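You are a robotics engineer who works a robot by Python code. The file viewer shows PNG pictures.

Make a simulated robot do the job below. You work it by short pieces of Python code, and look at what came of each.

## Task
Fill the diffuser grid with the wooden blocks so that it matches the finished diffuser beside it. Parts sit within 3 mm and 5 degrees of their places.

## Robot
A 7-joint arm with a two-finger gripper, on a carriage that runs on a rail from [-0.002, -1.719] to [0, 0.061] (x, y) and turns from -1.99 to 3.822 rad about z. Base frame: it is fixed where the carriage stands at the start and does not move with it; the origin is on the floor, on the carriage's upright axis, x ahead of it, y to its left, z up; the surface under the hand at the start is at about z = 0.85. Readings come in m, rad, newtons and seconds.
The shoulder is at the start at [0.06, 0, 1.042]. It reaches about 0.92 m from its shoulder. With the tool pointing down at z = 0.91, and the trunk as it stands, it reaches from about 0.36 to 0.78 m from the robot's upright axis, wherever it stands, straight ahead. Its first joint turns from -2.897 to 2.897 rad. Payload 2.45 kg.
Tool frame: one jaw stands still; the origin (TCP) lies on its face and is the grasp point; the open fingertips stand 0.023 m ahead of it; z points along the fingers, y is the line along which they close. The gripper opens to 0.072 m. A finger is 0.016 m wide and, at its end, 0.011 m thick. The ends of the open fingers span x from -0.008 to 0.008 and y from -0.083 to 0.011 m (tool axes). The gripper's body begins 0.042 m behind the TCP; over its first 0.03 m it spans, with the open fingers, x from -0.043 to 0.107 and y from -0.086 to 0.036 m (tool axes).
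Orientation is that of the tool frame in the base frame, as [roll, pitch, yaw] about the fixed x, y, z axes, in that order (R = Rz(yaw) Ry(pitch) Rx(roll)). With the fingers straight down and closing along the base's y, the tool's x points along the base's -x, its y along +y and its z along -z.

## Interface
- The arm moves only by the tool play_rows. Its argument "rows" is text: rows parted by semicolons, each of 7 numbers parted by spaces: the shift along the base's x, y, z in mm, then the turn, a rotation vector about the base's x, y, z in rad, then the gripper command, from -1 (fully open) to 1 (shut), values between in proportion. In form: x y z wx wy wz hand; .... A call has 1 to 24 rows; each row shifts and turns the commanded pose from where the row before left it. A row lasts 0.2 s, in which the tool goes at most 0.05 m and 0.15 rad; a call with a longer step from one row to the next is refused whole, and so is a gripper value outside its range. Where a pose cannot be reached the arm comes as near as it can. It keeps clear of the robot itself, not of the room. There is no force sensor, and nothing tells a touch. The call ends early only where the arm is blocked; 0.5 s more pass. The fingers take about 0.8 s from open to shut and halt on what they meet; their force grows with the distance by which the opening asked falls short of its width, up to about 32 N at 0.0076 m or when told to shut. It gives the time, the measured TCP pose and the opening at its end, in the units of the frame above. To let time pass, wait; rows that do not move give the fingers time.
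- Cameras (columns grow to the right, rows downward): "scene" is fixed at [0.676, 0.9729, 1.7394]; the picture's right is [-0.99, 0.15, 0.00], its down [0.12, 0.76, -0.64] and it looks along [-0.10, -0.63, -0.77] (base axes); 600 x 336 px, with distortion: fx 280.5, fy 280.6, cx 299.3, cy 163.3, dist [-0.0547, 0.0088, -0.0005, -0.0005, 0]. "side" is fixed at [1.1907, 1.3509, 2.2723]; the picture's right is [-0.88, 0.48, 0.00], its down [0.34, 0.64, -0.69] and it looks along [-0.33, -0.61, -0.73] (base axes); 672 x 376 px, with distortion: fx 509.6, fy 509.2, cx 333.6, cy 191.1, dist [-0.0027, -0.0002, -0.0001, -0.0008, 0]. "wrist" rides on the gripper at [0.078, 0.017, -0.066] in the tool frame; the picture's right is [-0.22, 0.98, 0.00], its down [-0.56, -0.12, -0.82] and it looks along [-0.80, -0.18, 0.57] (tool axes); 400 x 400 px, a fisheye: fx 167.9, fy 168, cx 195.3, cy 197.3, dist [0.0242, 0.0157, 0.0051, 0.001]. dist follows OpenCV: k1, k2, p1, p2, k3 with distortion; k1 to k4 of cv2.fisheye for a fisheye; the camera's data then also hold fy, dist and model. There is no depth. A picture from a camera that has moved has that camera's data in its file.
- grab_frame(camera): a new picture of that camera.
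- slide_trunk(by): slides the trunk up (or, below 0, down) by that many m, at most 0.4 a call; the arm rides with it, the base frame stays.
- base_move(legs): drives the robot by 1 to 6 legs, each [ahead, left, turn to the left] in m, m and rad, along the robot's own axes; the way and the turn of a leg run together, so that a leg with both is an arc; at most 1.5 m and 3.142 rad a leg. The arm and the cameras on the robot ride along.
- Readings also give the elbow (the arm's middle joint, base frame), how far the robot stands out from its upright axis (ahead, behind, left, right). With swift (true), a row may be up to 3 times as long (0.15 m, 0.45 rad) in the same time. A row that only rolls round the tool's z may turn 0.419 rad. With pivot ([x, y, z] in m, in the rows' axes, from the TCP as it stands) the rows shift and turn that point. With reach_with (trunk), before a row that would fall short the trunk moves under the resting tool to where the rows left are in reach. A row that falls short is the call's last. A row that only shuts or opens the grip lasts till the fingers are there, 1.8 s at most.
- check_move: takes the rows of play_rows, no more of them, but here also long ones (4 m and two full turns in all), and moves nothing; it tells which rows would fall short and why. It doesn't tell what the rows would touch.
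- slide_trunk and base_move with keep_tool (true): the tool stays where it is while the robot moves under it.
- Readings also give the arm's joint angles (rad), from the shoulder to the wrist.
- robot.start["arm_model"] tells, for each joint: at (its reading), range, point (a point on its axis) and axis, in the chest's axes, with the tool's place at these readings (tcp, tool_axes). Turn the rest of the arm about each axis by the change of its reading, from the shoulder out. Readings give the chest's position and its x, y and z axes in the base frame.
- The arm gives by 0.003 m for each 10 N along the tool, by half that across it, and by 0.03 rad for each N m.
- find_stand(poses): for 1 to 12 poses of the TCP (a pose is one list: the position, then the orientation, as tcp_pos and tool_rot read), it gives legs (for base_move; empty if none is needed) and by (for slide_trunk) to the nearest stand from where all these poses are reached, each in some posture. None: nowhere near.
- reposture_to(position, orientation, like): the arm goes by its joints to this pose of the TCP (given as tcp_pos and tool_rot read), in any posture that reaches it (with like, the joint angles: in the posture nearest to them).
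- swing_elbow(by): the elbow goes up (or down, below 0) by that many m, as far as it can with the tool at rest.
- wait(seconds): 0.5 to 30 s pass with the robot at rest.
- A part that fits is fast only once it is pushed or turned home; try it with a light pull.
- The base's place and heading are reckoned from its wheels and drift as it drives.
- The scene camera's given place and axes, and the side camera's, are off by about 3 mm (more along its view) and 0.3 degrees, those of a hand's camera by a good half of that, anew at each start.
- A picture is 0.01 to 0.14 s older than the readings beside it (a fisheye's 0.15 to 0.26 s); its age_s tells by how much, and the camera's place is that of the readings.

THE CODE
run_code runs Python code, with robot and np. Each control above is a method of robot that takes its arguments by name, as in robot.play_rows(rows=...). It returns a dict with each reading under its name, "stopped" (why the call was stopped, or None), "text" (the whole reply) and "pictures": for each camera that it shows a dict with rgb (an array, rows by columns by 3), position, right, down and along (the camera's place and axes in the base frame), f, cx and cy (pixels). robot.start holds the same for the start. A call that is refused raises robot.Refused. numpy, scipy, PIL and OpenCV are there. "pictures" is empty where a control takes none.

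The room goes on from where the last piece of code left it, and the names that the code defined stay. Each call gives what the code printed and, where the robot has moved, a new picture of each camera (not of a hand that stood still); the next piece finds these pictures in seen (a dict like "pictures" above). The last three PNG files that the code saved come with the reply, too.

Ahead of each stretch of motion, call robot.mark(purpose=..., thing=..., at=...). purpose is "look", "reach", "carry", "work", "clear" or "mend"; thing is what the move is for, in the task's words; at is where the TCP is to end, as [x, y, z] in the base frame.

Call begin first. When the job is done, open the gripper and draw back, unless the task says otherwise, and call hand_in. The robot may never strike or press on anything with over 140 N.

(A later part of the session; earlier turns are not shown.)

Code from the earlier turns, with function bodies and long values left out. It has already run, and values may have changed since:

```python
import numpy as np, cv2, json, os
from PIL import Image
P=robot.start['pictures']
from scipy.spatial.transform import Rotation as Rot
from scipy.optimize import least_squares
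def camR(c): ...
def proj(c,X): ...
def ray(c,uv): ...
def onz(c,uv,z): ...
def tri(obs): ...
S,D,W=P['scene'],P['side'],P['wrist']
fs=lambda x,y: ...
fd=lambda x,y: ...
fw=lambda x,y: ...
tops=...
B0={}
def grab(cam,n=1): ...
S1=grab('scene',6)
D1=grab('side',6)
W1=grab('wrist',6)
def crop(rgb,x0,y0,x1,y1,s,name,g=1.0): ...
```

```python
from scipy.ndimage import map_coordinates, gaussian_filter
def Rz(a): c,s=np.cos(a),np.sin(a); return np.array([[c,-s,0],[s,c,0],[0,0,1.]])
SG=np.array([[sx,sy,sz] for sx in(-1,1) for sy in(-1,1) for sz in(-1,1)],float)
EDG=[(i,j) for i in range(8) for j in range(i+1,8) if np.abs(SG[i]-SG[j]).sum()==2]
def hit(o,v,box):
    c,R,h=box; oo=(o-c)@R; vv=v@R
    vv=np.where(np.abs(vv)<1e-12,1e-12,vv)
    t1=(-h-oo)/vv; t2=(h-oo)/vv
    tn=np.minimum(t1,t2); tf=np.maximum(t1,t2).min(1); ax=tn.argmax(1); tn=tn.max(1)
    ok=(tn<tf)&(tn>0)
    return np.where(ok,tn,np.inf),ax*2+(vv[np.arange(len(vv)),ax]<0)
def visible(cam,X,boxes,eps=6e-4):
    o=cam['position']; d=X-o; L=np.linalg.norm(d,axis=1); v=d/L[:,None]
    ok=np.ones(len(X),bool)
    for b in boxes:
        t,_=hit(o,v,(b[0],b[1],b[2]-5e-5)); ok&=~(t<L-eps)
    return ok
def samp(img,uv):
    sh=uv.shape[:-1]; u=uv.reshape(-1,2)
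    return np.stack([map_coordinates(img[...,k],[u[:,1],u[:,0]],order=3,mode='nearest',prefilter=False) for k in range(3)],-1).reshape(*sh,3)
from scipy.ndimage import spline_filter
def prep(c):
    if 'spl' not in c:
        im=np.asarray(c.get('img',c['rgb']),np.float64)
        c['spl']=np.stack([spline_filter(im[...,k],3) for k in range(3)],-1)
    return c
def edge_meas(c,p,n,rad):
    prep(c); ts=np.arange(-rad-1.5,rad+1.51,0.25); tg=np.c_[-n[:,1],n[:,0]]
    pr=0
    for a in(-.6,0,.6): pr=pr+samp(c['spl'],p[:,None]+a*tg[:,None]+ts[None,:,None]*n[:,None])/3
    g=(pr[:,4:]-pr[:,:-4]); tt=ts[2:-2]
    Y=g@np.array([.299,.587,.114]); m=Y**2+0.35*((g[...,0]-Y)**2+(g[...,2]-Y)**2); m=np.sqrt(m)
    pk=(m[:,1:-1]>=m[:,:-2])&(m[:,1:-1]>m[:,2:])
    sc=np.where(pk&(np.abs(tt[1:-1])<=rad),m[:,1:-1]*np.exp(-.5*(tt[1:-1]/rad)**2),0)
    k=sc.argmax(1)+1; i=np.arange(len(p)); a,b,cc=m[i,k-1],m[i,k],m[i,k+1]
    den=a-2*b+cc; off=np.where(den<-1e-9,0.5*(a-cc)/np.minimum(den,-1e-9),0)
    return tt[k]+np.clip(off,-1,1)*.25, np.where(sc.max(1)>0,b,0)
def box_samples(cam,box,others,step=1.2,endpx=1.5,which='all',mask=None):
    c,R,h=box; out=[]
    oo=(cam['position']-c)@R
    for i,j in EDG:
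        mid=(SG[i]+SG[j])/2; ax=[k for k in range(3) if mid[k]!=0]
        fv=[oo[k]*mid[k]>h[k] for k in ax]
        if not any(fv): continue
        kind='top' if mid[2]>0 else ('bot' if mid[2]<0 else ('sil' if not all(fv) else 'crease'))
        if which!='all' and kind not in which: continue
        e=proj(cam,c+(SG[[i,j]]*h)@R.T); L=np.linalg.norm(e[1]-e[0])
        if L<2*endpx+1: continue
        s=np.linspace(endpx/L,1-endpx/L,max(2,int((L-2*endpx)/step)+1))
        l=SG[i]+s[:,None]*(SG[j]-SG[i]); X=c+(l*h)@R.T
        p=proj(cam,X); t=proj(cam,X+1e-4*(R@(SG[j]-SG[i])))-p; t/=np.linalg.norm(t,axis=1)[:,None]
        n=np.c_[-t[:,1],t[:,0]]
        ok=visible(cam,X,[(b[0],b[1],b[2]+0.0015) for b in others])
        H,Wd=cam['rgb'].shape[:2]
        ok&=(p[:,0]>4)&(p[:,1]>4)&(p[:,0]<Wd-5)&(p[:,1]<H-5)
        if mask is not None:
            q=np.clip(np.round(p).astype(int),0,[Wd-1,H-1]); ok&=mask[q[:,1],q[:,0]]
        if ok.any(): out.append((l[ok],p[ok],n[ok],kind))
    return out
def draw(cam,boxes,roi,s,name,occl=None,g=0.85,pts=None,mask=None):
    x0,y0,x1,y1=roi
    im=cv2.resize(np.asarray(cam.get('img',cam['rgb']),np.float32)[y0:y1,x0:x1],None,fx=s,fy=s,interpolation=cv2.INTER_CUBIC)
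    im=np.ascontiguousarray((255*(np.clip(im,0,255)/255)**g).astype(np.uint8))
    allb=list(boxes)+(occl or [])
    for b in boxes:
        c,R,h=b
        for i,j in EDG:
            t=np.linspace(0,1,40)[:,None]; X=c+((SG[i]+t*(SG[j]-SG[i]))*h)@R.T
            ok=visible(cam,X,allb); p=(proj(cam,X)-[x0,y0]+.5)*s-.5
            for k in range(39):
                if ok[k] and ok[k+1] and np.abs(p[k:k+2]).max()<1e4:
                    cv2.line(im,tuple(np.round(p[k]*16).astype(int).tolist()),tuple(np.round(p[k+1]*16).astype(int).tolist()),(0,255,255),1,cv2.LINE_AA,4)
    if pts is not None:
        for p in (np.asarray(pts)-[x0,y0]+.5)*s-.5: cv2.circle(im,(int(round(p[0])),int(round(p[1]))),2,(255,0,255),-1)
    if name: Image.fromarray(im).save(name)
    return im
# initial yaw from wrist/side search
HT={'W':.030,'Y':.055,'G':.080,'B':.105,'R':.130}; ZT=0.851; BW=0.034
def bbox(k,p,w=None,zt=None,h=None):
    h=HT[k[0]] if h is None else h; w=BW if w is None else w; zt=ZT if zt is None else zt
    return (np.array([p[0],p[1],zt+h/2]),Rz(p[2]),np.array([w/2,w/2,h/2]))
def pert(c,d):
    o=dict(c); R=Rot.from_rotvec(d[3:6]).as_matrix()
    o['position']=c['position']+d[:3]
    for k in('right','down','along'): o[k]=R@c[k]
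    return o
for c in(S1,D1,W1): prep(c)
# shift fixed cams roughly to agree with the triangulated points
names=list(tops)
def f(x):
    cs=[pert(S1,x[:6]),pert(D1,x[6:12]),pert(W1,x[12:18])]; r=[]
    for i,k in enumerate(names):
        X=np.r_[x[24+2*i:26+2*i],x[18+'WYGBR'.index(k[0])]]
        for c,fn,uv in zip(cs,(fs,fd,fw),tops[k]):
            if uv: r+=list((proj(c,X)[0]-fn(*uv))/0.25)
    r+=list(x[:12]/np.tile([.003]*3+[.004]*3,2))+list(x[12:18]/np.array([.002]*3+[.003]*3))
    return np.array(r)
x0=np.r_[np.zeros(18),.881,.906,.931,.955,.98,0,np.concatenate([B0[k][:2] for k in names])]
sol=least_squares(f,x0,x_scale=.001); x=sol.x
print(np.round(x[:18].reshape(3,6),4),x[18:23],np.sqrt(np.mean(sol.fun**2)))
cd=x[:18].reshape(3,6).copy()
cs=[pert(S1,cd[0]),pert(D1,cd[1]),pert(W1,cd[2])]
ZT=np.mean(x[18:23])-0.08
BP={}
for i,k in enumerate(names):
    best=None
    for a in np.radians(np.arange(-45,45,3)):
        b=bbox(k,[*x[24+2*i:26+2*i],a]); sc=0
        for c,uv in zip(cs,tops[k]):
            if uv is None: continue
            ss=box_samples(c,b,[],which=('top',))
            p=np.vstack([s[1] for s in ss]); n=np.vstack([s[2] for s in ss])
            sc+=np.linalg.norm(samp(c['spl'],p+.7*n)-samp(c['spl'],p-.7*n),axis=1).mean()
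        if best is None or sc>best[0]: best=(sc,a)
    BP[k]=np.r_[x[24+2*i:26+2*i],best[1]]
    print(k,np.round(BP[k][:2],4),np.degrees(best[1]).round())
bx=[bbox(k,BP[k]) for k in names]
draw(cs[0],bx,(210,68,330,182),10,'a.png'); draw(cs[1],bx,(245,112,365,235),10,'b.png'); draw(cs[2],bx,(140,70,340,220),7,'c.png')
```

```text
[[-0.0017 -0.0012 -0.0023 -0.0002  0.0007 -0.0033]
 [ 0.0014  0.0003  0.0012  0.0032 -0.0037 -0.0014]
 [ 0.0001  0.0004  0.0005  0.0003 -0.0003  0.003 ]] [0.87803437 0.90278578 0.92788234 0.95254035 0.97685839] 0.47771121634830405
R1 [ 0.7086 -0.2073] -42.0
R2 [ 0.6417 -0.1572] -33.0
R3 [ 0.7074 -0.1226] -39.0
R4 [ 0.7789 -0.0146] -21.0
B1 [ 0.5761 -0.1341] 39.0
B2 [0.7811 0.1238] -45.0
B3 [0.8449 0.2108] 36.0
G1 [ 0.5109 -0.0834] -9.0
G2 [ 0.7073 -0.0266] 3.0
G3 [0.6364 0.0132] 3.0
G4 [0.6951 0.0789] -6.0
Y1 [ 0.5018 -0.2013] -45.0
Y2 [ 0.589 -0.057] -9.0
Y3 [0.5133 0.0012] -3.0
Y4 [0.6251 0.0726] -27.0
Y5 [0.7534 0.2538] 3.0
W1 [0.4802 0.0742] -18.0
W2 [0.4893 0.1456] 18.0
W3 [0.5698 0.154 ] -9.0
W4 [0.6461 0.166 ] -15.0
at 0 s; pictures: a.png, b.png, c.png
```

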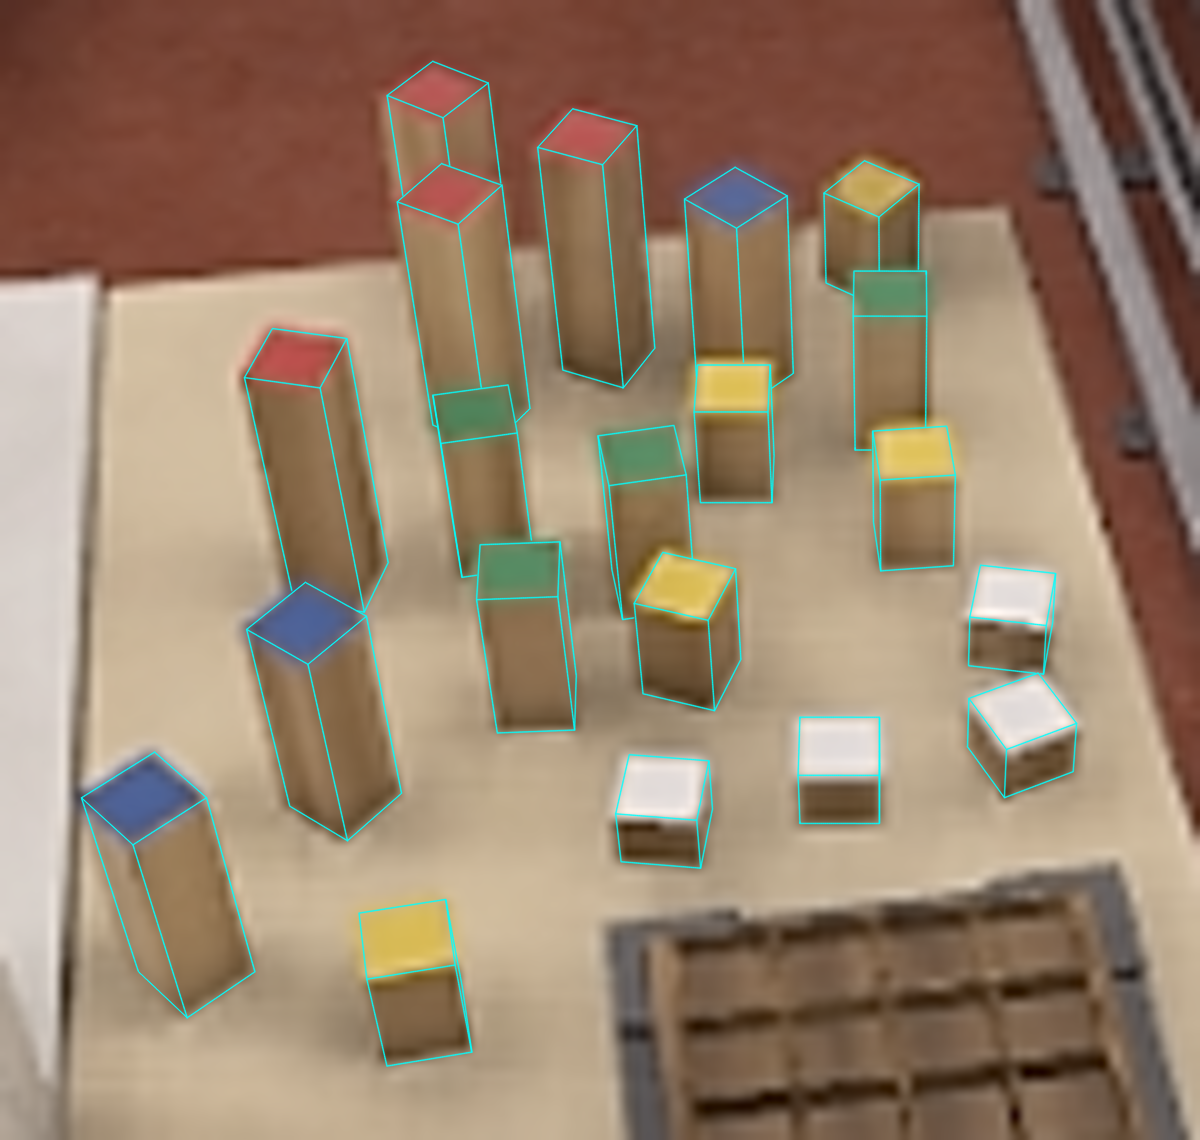

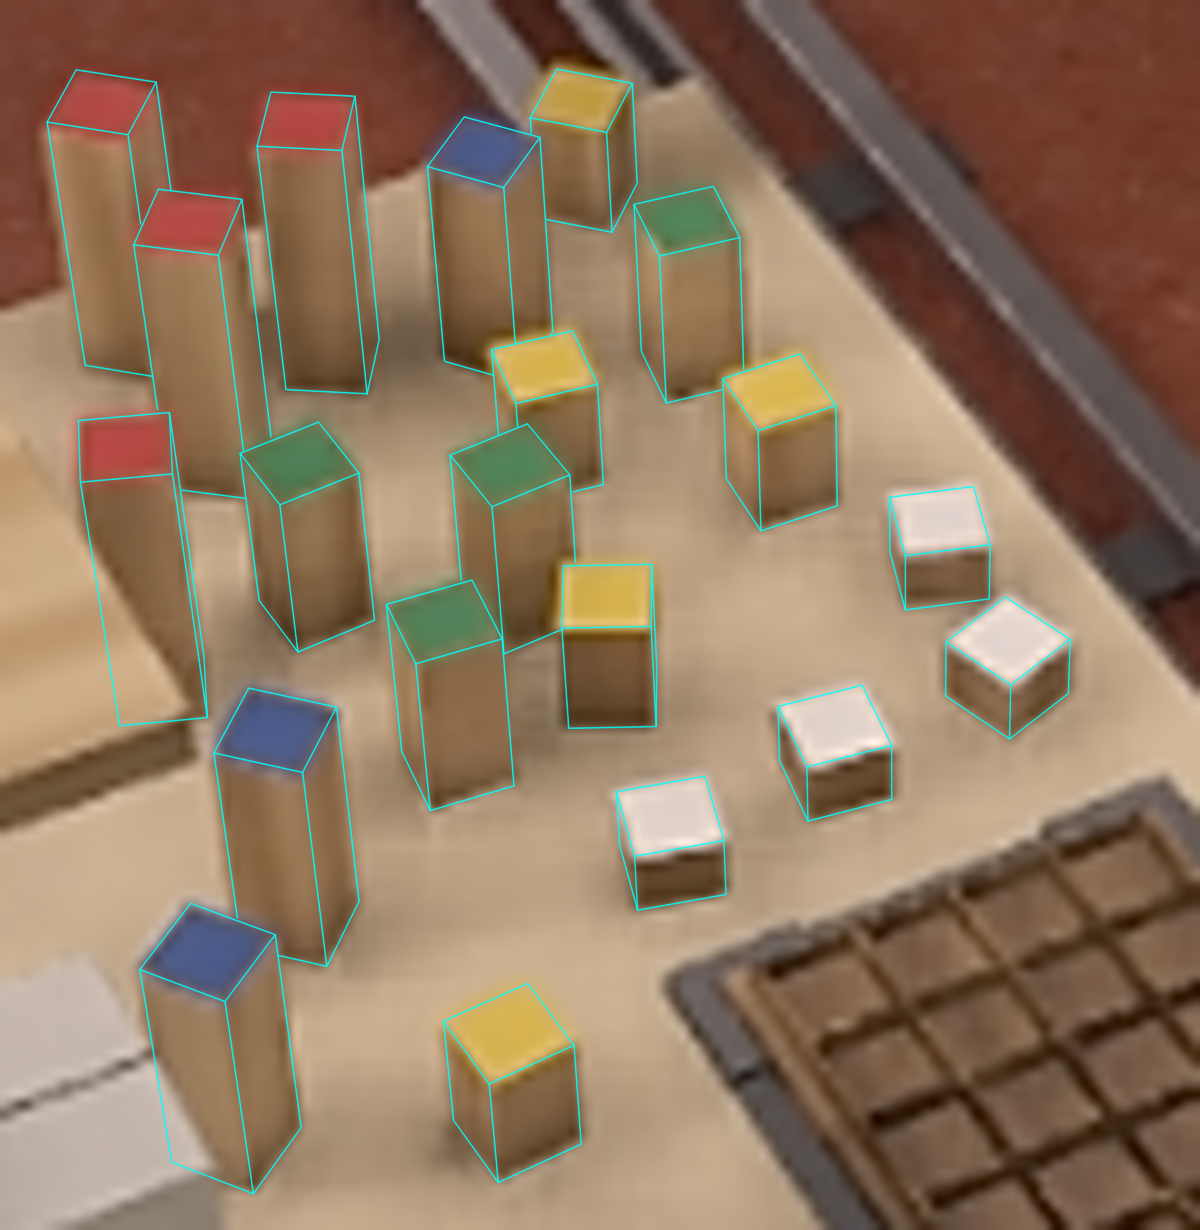

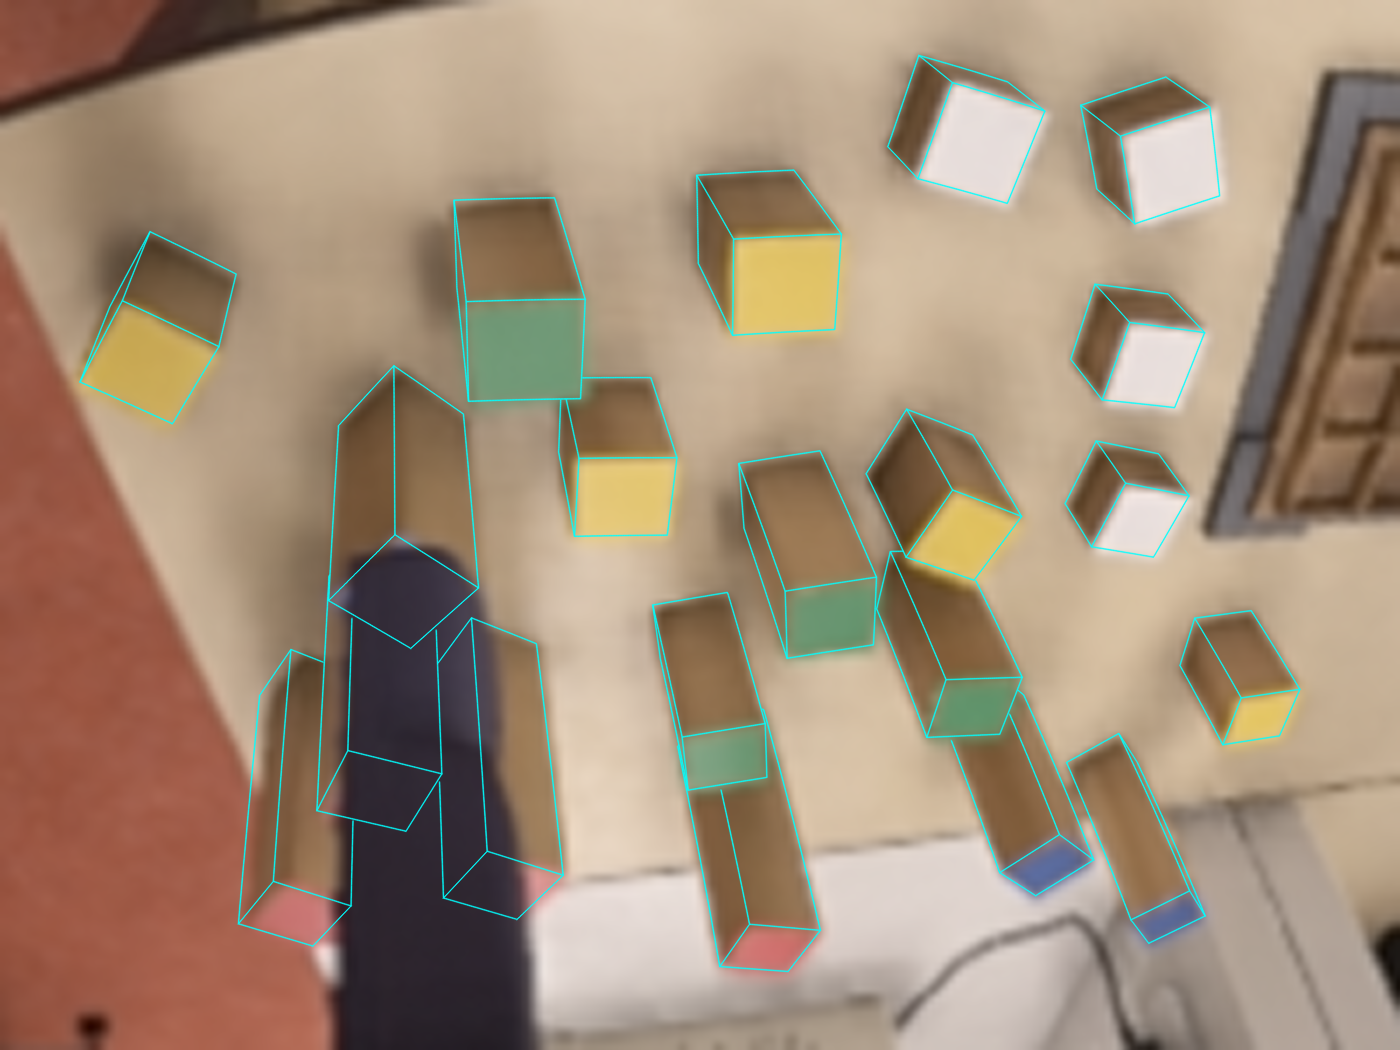

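```python
wm=np.ones((400,400),np.uint8); cv2.fillPoly(wm,[np.array([[186,145],[210,145],[222,190],[222,232],[260,232],[275,399],[30,399],[30,235],[185,235]])],0)
yy,xx=np.mgrid[:400,:400]; circ=np.hypot(xx-197,yy-198)<192
wm=(wm>0)&circ
HT0=dict(HT)
def unpack(x):
    cs=[pert(c,x[6*i:6*i+6]) for i,c in enumerate((S1,D1,W1))]
    bx=[bbox(k,x[28+3*i:31+3*i],w=x[18],zt=x[19],h=x[20+'WYGBR'.index(k[0])]) for i,k in enumerate(names)]
    return cs,bx
x=np.r_[cd.ravel(),BW,ZT,[HT[k] for k in 'WYGBR'],0,0,0,np.concatenate([BP[k] for k in names])]
dm=np.ones((376,672),np.uint8); cv2.fillPoly(dm,[np.array([[220,115],[267,185],[267,215],[272,240],[272,262],[220,280]])],0); dm=dm>0
for it in range(4):
    cs,bx=unpack(x); M=[]
    for ci,(c,m) in enumerate(zip(cs,(None,dm,wm))):
        for bi,b in enumerate(bx):
            ss=box_samples(c,b,bx[:bi]+bx[bi+1:],which=('top','bot','sil'),mask=m)
            if not ss: continue
            l,p,n=[np.vstack([s[q] for s in ss]) for q in range(3)]
            t,g=edge_meas(c,p,n,1.2); ok=g>12
            M.append((ci,bi,l[ok],(p+t[:,None]*n)[ok],n[ok],np.clip(g[ok]/50,0.3,1)))
    def f(x):
        cs,bx=unpack(x); r=[]
        for ci,bi,l,p,n,w in M:
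            c,R,h=bx[bi]; r.append((((proj(cs[ci],c+(l*h)@R.T)-p)*n).sum(1)-x[25+ci]*0)*w/0.4)
        r.append(x[:12]/np.tile([.003]*3+[.004]*3,2)); r.append(x[12:18]/np.array([.0015]*3+[.003]*3)); r.append(x[25:28])
        return np.concatenate(r)
    sol=least_squares(f,x,x_scale=.001,loss='soft_l1',max_nfev=6); x=sol.x
    print(it,len(sol.fun),np.sqrt(np.mean(sol.fun**2))*.4,np.round(x[18:25],4))
print(np.round(x[:18].reshape(3,6),4))
cd=x[:18].reshape(3,6).copy(); cs,bx=unpack(x)
for i,k in enumerate(names):
    BP[k]=x[28+3*i:31+3*i].copy(); print(k,np.round(BP[k][:2],4),np.degrees(BP[k][2]).round(1))
def ortho(c,x0,x1,y0,y1,z,res):
    xs=np.arange(x1,x0,-res); ys=np.arange(y1,y0,-res); Xg,Yg=np.meshgrid(xs,ys,indexing='ij')
    uv=proj(c,np.c_[Xg.ravel(),Yg.ravel(),np.full(Xg.size,z)]).reshape(*Xg.shape,2)
    return np.clip(samp(prep(c)['spl'],uv),0,255).astype(np.uint8)
ims=[ortho(c,0.44,0.70,0.20,0.48,0.863,0.0005) for c in cs]
Image.fromarray(np.hstack(ims)).save('a.png')
crop(W1['img'],0,0,400,400,3,'b.png',0.7)
```

```text
0 2320 0.194822710162546 [0.0353 0.8473 0.029  0.0542 0.0795 0.1044 0.129 ]
1 2374 0.14994307881027322 [0.0354 0.8476 0.029  0.0541 0.0793 0.1043 0.1292]
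2 2389 0.14625656855541902 [0.0354 0.8474 0.029  0.0541 0.0794 0.1043 0.1293]
3 2388 0.14645279117356047 [0.0354 0.8474 0.029  0.0541 0.0793 0.1043 0.1293]
[[-0.0021 -0.0025 -0.0036  0.      0.0014 -0.0013]
 [ 0.0019  0.001   0.0011  0.0029 -0.0046 -0.0015]
 [ 0.      0.0003  0.0003 -0.0024 -0.0001  0.0022]]
R1 [ 0.7126 -0.2047] -45.1
R2 [ 0.6444 -0.157 ] -32.7
R3 [ 0.7097 -0.1227] -36.1
R4 [ 0.7812 -0.0155] -20.2
B1 [ 0.5775 -0.1348] 37.5
B2 [0.7834 0.1236] -48.6
B3 [0.8468 0.2103] 35.2
G1 [ 0.5117 -0.0844] -3.6
G2 [ 0.7091 -0.0283] 3.8
G3 [0.6378 0.0127] 0.9
G4 [0.6964 0.0775] -1.2
Y1 [ 0.504  -0.2032] -43.9
Y2 [ 0.5904 -0.0587] -8.7
Y3 [5.14e-01 2.00e-04] -3.3
Y4 [0.6274 0.0718] -28.5
Y5 [0.7546 0.2528] 5.7
W1 [0.481  0.0733] -19.6
W2 [0.4901 0.1457] 17.5
W3 [0.5707 0.154 ] -7.9
W4 [0.6479 0.1659] -12.8
at 0 s; pictures: a.png, b.png
```

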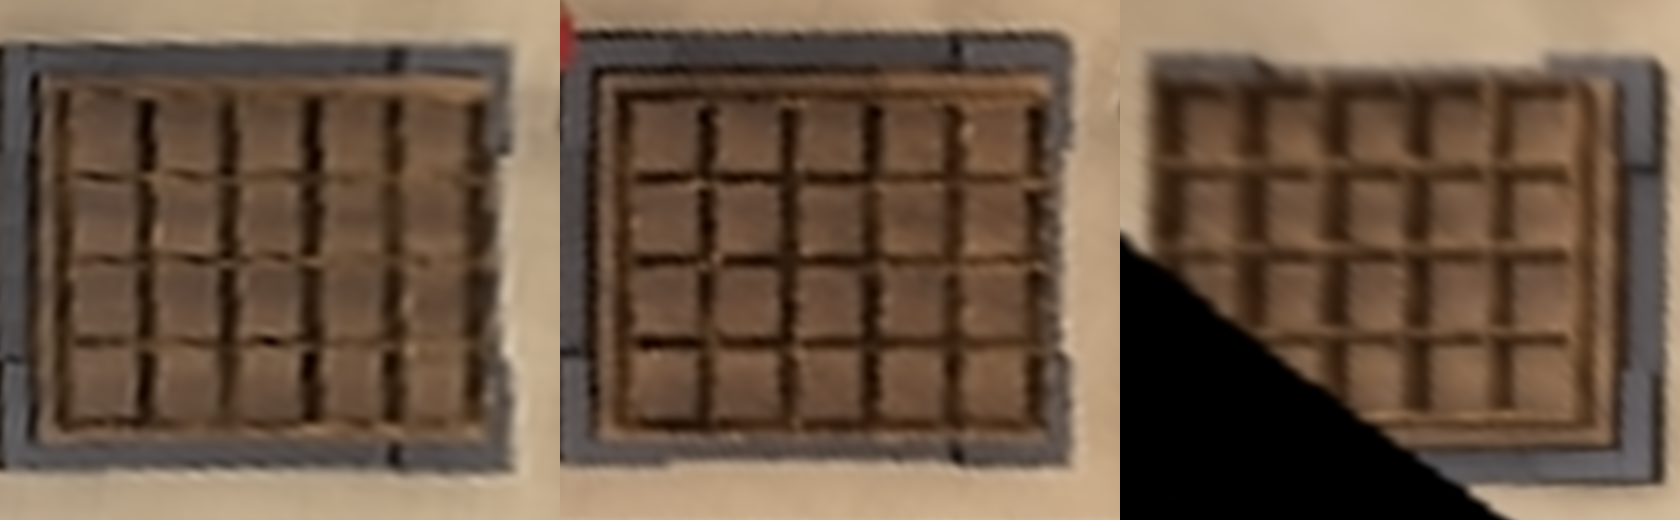

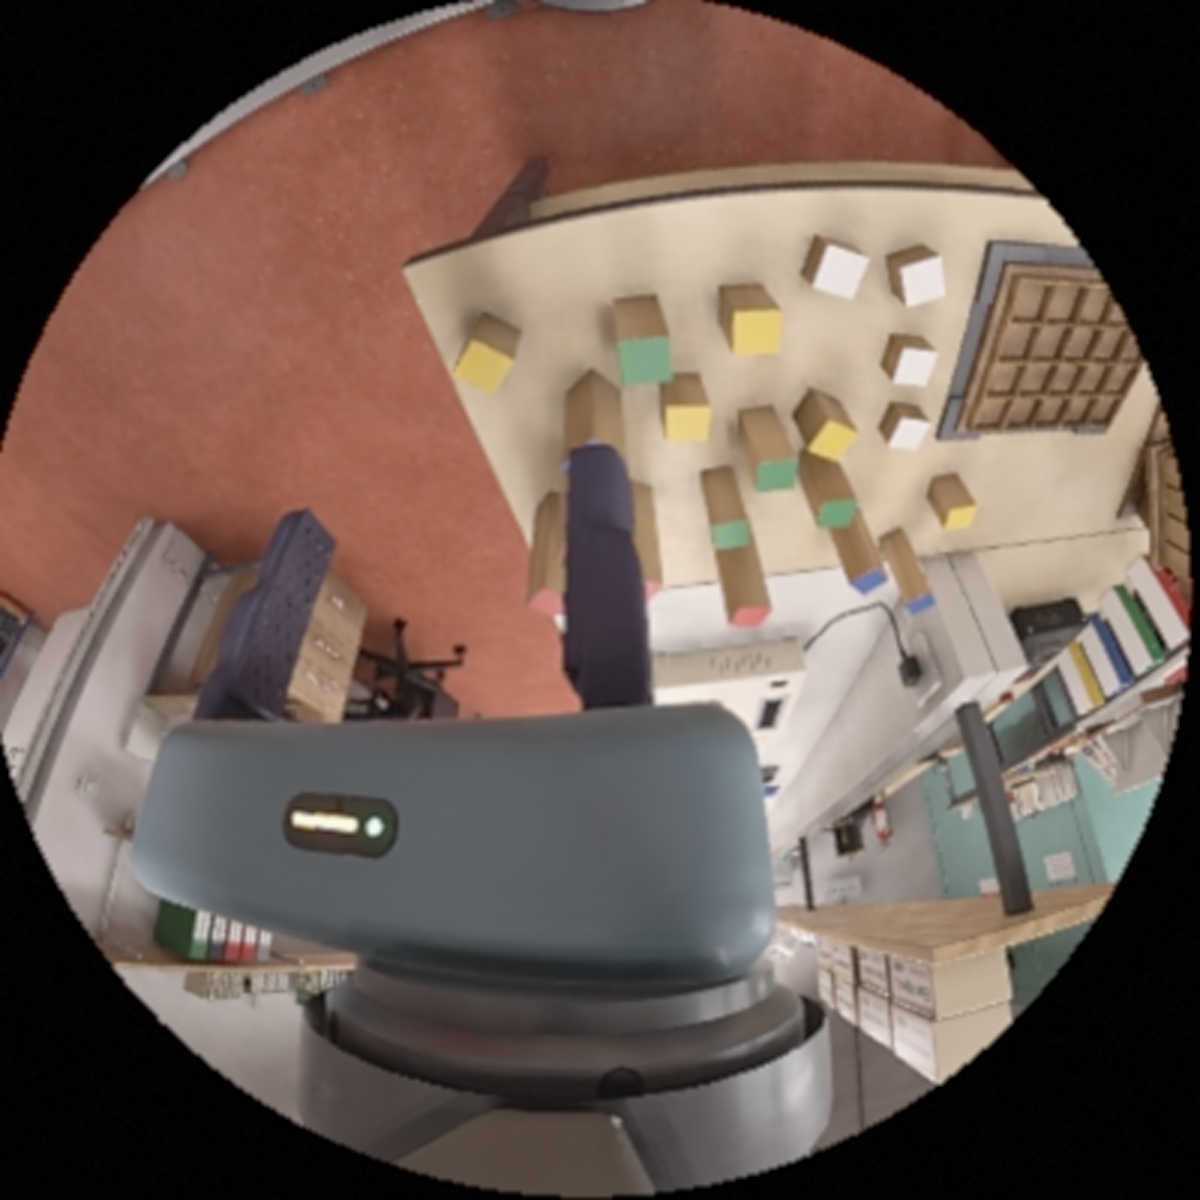

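```python
SC,DC,WC=cs
PAT=['RYBWG','BGWYR','GWRBY','YRYGW']
HT={k:h for k,h in zip('WYGBR',(.029,.054,.079,.104,.129))}; BW=0.035; ZT=0.8475
g1=lambda x,y:np.array([215+(x+.5)/10-.5,212+(y+.5)/10-.5]); g2=lambda x,y:np.array([312+(x+.5)/10-.5,248+(y+.5)/10-.5])
mo={(0,0):((364,148),(370,138)),(3,1):((797,203),(697,117)),(2,2):((752,350),(736,225)),(1,4):((770,667),(890,425)),(0,4):((553,816),(751,612)),(0,2):((456,470),(556,367)),(1,3):((572,665),(668,540)),(1,1):((486,352),None),(2,3):((778,535),None),(0,3):((400,760),(562,660))}
def mtop(p,r,c): return p[:3]+Rot.from_euler('ZY',p[3:5]).as_matrix()@np.array([(1.5-r)*p[5],(c-2)*p[5],HT[PAT[r][c]]])
def f(p):
    o=[]
    for (r,c),(a,b) in mo.items():
        X=mtop(p,r,c); o+=list(proj(SC,X)[0]-g1(*a))
        if b: o+=list(proj(DC,X)[0]-g2(*b))
    return o
sol=least_squares(f,[.68,.62,.93,.3,-.6,.041]); pm=sol.x; print(np.round(pm,4),np.degrees(pm[3:5]),np.abs(sol.fun).max())
Rm=Rot.from_euler('ZY',pm[3:5]).as_matrix()
mb=[(mtop(pm,r,c)-Rm[:,2]*HT[PAT[r][c]]/2,Rm,np.array([BW/2,BW/2,HT[PAT[r][c]]/2])) for r in range(4) for c in range(5)]
draw(SC,mb,(215,212,335,332),10,'a.png',g=.75); draw(DC,mb,(312,248,432,368),10,'b.png',g=.75)
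for nm,a,b in[('shelf near corner',(153,116),(264.5,184)),('shelf far corner',(172.5,43),(222,114)),('duct top',(201.5,145),(255,208)),('duct bottom',(215,196),(271.5,262))]:
    print(nm,tri([(SC,np.array(a,float)),(DC,np.array(b,float))]))
crop(S1['img'],100,20,260,220,5,'c.png')
```

```text
[ 0.7313  0.6944  0.9165  0.3332 -0.5345  0.0412] [ 19.09044741 -30.62613101] 0.8938535946930983
shelf near corner (array([0.91713822, 0.46697883, 1.33562908]), [array([-0.07,  0.82]), array([-0.08, -0.69])])
shelf far corner (array([0.91601632, 0.15247643, 1.34295256]), [array([-0.08,  0.3 ]), array([ 0.03, -0.3 ])])
duct top (array([0.90130819, 0.27778149, 1.04327622]), [array([-0.01,  0.21]), array([-0.04, -0.22])])
duct bottom (array([0.89863721, 0.35613237, 0.84285842]), [array([0.06, 0.54]), array([-0.24, -0.56])])
at 0 s; pictures: a.png, b.png, c.png
```

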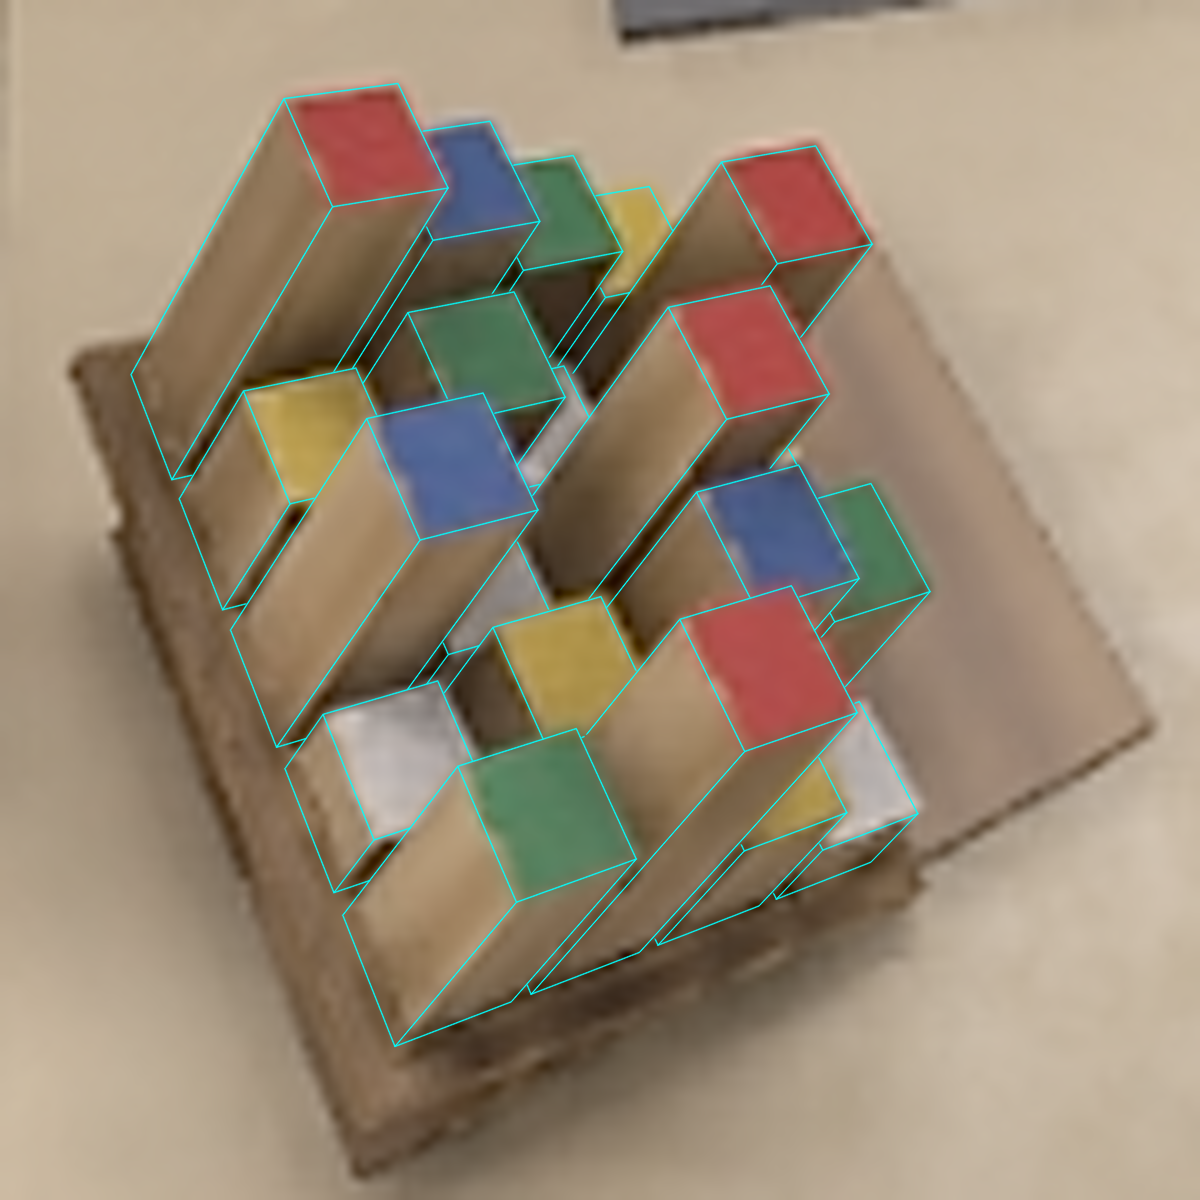

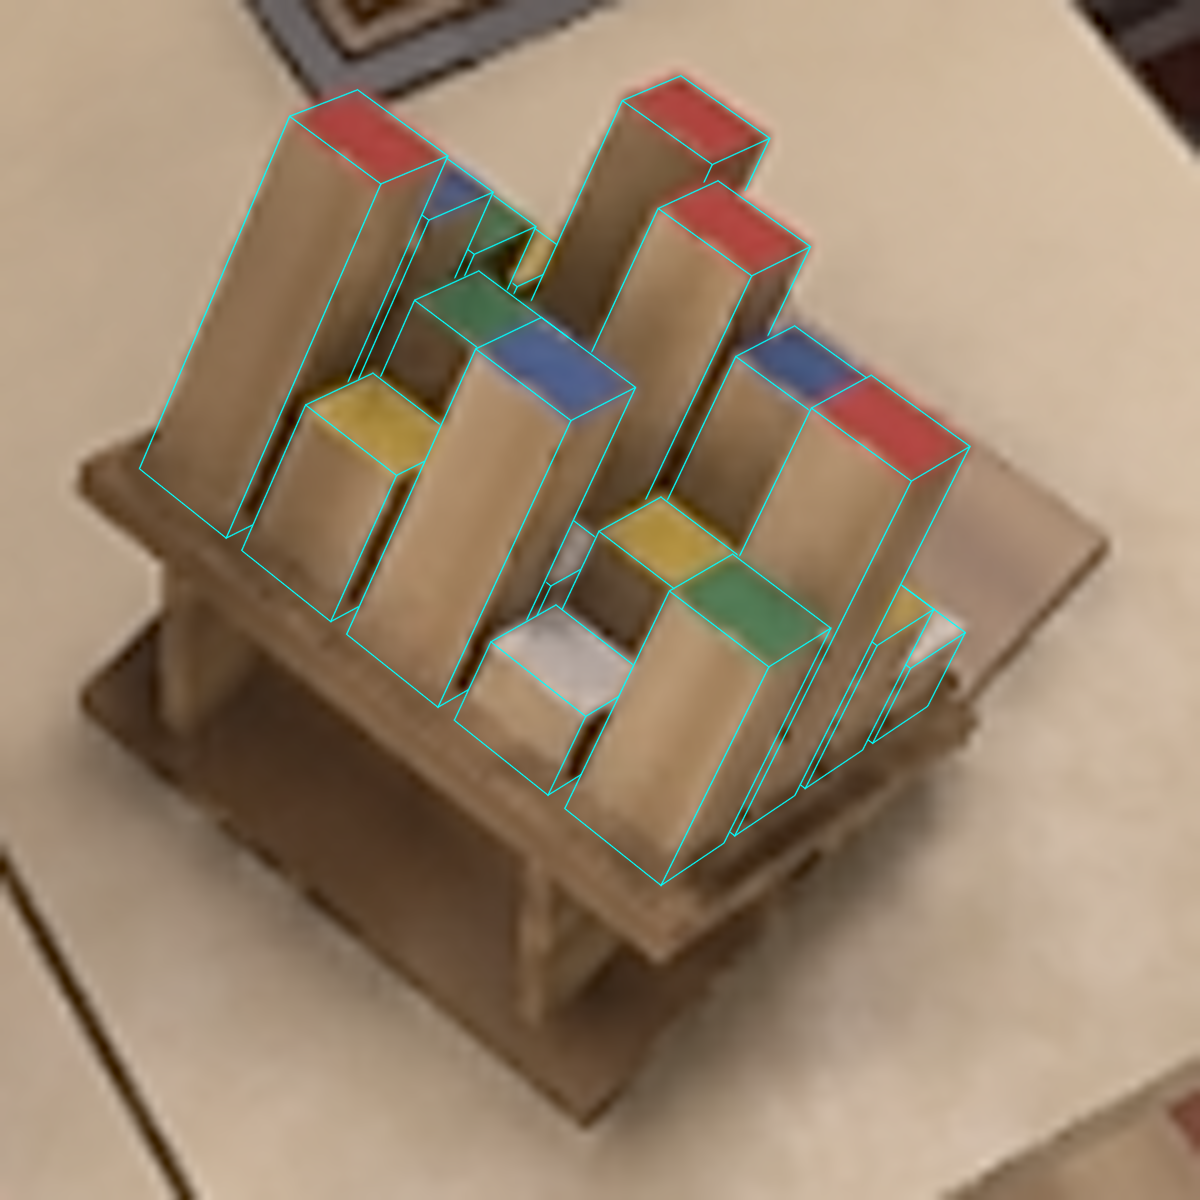

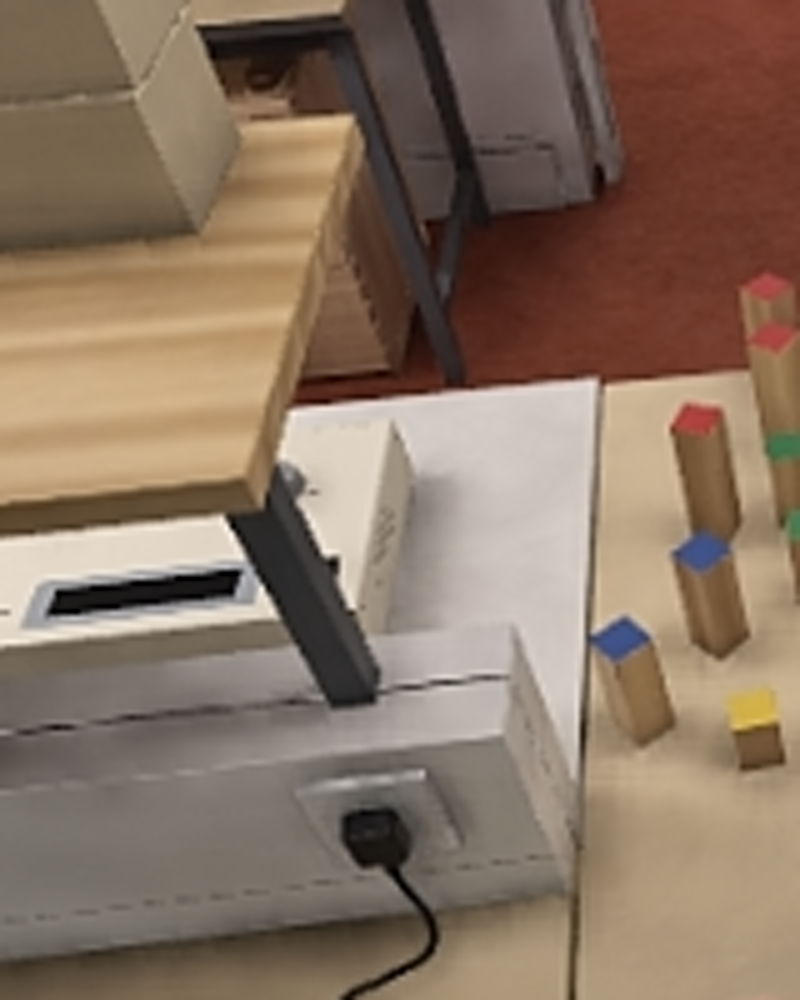

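```python
am=robot.start['arm_model']; Q0=np.array(am['at']); AP=np.array(am['point']); AX=np.array(am['axis']); AX/=np.linalg.norm(AX,axis=1)[:,None]; QR=np.array(am['range'])
def fk(q,chest=np.array([.0004,.0002,1.0429]),CR=np.eye(3),allp=False):
    R=np.eye(3); t=np.zeros(3); pts=[]
    for i in range(7):
        pts.append(R@AP[i]+t)
        Ri=Rot.from_rotvec(AX[i]*(q[i]-Q0[i])).as_matrix()
        t=R@(AP[i]-Ri@AP[i])+t; R=R@Ri
    p=chest+CR@(R@np.array(am['tcp'])+t); Rt=CR@R@np.array(am['tool_axes']).T
    if allp: return p,Rt,chest+np.array(pts)@CR.T
    return p,Rt
RD=np.diag([-1.,1,-1])
def toolR(yaw,lean=0.):
    # yaw: turn from the start orientation; lean>0: fingers point outward
    return Rz(yaw)@Rot.from_rotvec([0,-lean,0]).as_matrix()@RD
print(toolR(0,.3).round(2))
def rowtxt(dp,w,g): return '%.2f %.2f %.2f %.5f %.5f %.5f %.3f'%(*(np.asarray(dp)*1000),*w,g)
cmdp=np.array([0.4133,-0.1022,1.1765]); cmdR=RD.copy()
def chk(*poses):
    p,R=cmdp,cmdR; rows=[]
    for q,Rq in poses:
        rows.append(rowtxt(np.array(q)-p,Rot.from_matrix(Rq@R.T).as_rotvec(),-1)); p,R=np.array(q),Rq
    return robot.check_move(rows=';'.join(rows))['text']
for nm,p,y,l in[('A4',(.633,.45,.94),0,0),('A4h',(.633,.45,1.05),0,0),('A3',(.633,.41,.89),0,0),('B4',(.592,.45,1.08),0,0),('Y5',(.753,.27,.905),5.7,0),('Y5',(.753,.27,.905),5.7,10),('B2',(.772,.137,.955),41.4,0),('B2',(.772,.137,.955),41.4,10),('R4',(.787,0,.98),-20,0),('R4',(.787,0,1.1),-20,0),('B3',(.837,.225,.95),35,25),('B3',(.837,.225,.95),35,32),('B3',(.837,.225,.95),35,40)]:
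    print(nm,l,chk((p,toolR(np.radians(y),np.radians(l)))))
```

```text
[[-0.96  0.    0.3 ]
 [ 0.    1.    0.  ]
 [-0.3   0.   -0.96]]
A4 0 every row is in reach
A4h 0 would fall short: row 1 (row 1: the arm is stretched; short by 0.023 m and 0.0 rad; no clear posture reaches the last pose from here; it does with the tool turned by [0.367, -0.367, 0.0] rad about the base axes; with reach_with the robot looks for a place from which the rows are in reach)
A3 0 every row is in reach
B4 0 every row is in reach
Y5 0 would fall short: row 1 (row 1: the arm is stretched; short by 0.013 m and 0.0 rad; no clear posture reaches the last pose from here; it does with the tool turned by [0.401, -0.332, 0.0] rad about the base axes; with reach_with the robot looks for a place from which the rows are in reach)
Y5 10 every row is in reach
B2 0 every row is in reach
B2 10 every row is in reach
R4 0 would fall short: row 1 (row 1: the arm is stretched; short by 0.003 m and 0.0 rad; the last pose is in reach with the trunk moved by 0.05 m; with reach_with the robot looks for a place from which the rows are in reach)
R4 0 would fall short: row 1 (row 1: the arm is stretched; short by 0.036 m and 0.035 rad; no clear posture reaches the last pose from here; it does with the tool turned by [0.227, -0.471, 0.0] rad about the base axes; with reach_with the robot looks for a place from which the rows are in reach)
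B3 25 would fall short: row 1 (row 1: the arm is stretched; short by 0.008 m and 0.017 rad; no clear posture reaches the last pose from here; it does with the tool turned by [0.297, -0.436, 0.0] rad about the base axes; with reach_with the robot looks for a place from which the rows are in reach)
B3 32 every row is in reach
B3 40 every row is in reach
at 0 s; pictures: scene, wrist, side
```

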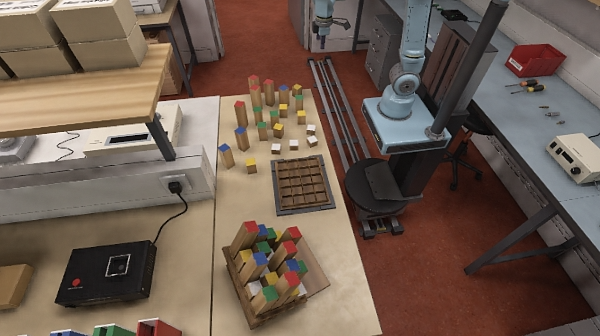

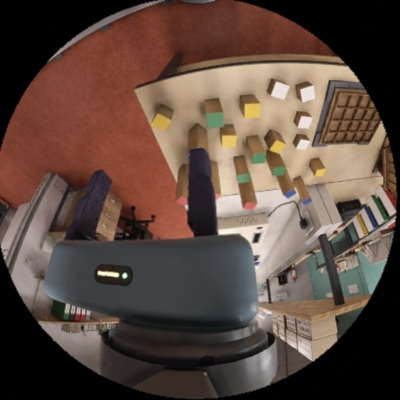

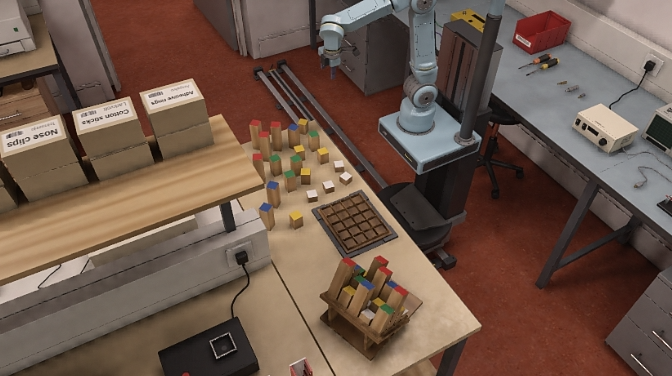

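```python
def surf(lo,hi,st=0.004):
    ax=[np.linspace(a,b,max(2,int((b-a)/st)+1)) for a,b in zip(lo,hi)]
    G=np.stack(np.meshgrid(*ax,indexing='ij'),-1).reshape(-1,3)
    return G[(np.isclose(G,lo)|np.isclose(G,hi)).any(1)]
BODY=np.vstack([surf([-.043,-.086,-.072],[.107,.036,-.042],.005),surf([-.055,-.075,-.20],[.107,.05,-.072],.012)])
def fingers(gap):
    return np.vstack([surf([-.008,0,0],[.008,.011,.023]),surf([-.012,0,-.042],[.012,.02,0]),surf([-.008,-gap-.011,0],[.008,-gap,.023]),surf([-.012,-gap-.02,-.042],[.012,-gap,0])])
def sdist(X,b):
    d=np.abs((X-b[0])@b[1])-b[2]; return (np.linalg.norm(np.maximum(d,0),axis=1)+np.minimum(d.max(1),0)).min()
FIX={'duct':(np.array([1.2,.31,.95]),np.eye(3),np.array([.305,.06,.10])),'shelf':(np.array([1.2,.31,1.45]),np.eye(3),np.array([.29,.17,.15]))}
for i,b in enumerate(mb): FIX['model%d'%i]=b
DEPTH=0.018
def grasp_pose(k,yaw,lean=0.,p=None,clear=0.):
    p=BP[k] if p is None else p; R=toolR(yaw,lean)
    top=np.array([p[0],p[1],ZT+HT[k[0]]])
    # the pad point 9 mm behind the tips sits on the block's centre line, 9 mm under its top
    pad=top-[0,0,DEPTH-0.009+0.004*np.sin(lean)]
    return pad-R[:,2]*0.014+R[:,1]*(BW/2+clear),R
def wdist(p,R): return np.linalg.norm(p-R[:,2]*0.1816-np.array([.0604,.0002,1.0429]))
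LEAN={k:0 for k in names}; LEAN.update(Y5=14,B2=12,B3=38,R4=15)
for k in sorted(names,key=lambda k:'WYGBR'.index(k[0])):
    for m in(-1,0,1):
        yaw=BP[k][2]+m*np.pi/2
        if abs(yaw)>np.radians(95): continue
        p,R=grasp_pose(k,yaw,np.radians(LEAN[k]),clear=.004)
        X=p+np.vstack([BODY,fingers(.047)])@R.T
        d={j:sdist(X,bbox(j,BP[j])) for j in names if j!=k}; d.update({j:sdist(X,b) for j,b in FIX.items()})
        print(k,int(np.degrees(yaw)),'wrist %.3f'%wdist(p,R),{j:int(v*1000) for j,v in d.items() if v<.015})
```

```text
W1 -19 wrist 0.438 {'W2': 9}
W1 70 wrist 0.409 {}
W2 -72 wrist 0.476 {}
W2 17 wrist 0.455 {'W1': 11}
W3 -7 wrist 0.543 {}
W3 82 wrist 0.514 {'G3': 9, 'W4': 11}
W4 -12 wrist 0.621 {'G4': 3}
W4 77 wrist 0.592 {'G4': -2}
Y1 -43 wrist 0.498 {}
Y1 46 wrist 0.470 {}
Y2 -8 wrist 0.536 {'R2': 13, 'B1': -2}
Y2 81 wrist 0.514 {'R2': -13, 'B1': -2}
Y3 -93 wrist 0.477 {}
Y3 -3 wrist 0.458 {}
Y3 86 wrist 0.434 {'B1': 5}
Y4 -28 wrist 0.586 {'G3': 1}
Y4 61 wrist 0.556 {'G3': 11, 'G4': 5}
Y5 -84 wrist 0.773 {}
Y5 5 wrist 0.700 {}
G1 -93 wrist 0.486 {}
G1 -3 wrist 0.462 {}
G1 86 wrist 0.443 {}
G2 -86 wrist 0.674 {'R4': -3}
G2 3 wrist 0.651 {'R3': 5, 'R4': 7}
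G2 93 wrist 0.632 {'R2': 5, 'R3': -3, 'R4': -3}
G3 -89 wrist 0.603 {}
G3 0 wrist 0.582 {'Y4': 7}
G3 90 wrist 0.560 {'R3': 5}
G4 -91 wrist 0.666 {'Y4': 11}
G4 -1 wrist 0.648 {}
G4 88 wrist 0.623 {'R4': 0, 'Y4': 14}
B1 -52 wrist 0.556 {}
B1 37 wrist 0.526 {'R2': 5}
B2 -48 wrist 0.737 {}
B2 41 wrist 0.693 {}
B3 -54 wrist 0.803 {'duct': -4}
B3 35 wrist 0.696 {'B2': -16}
R1 -45 wrist 0.704 {}
R1 44 wrist 0.675 {}
R2 -32 wrist 0.623 {'R3': 9}
R2 57 wrist 0.597 {}
R3 -36 wrist 0.681 {'R2': 6}
R3 53 wrist 0.653 {}
R4 -20 wrist 0.690 {}
R4 69 wrist 0.695 {}
at 0 s; pictures: none, as the robot has not moved
```

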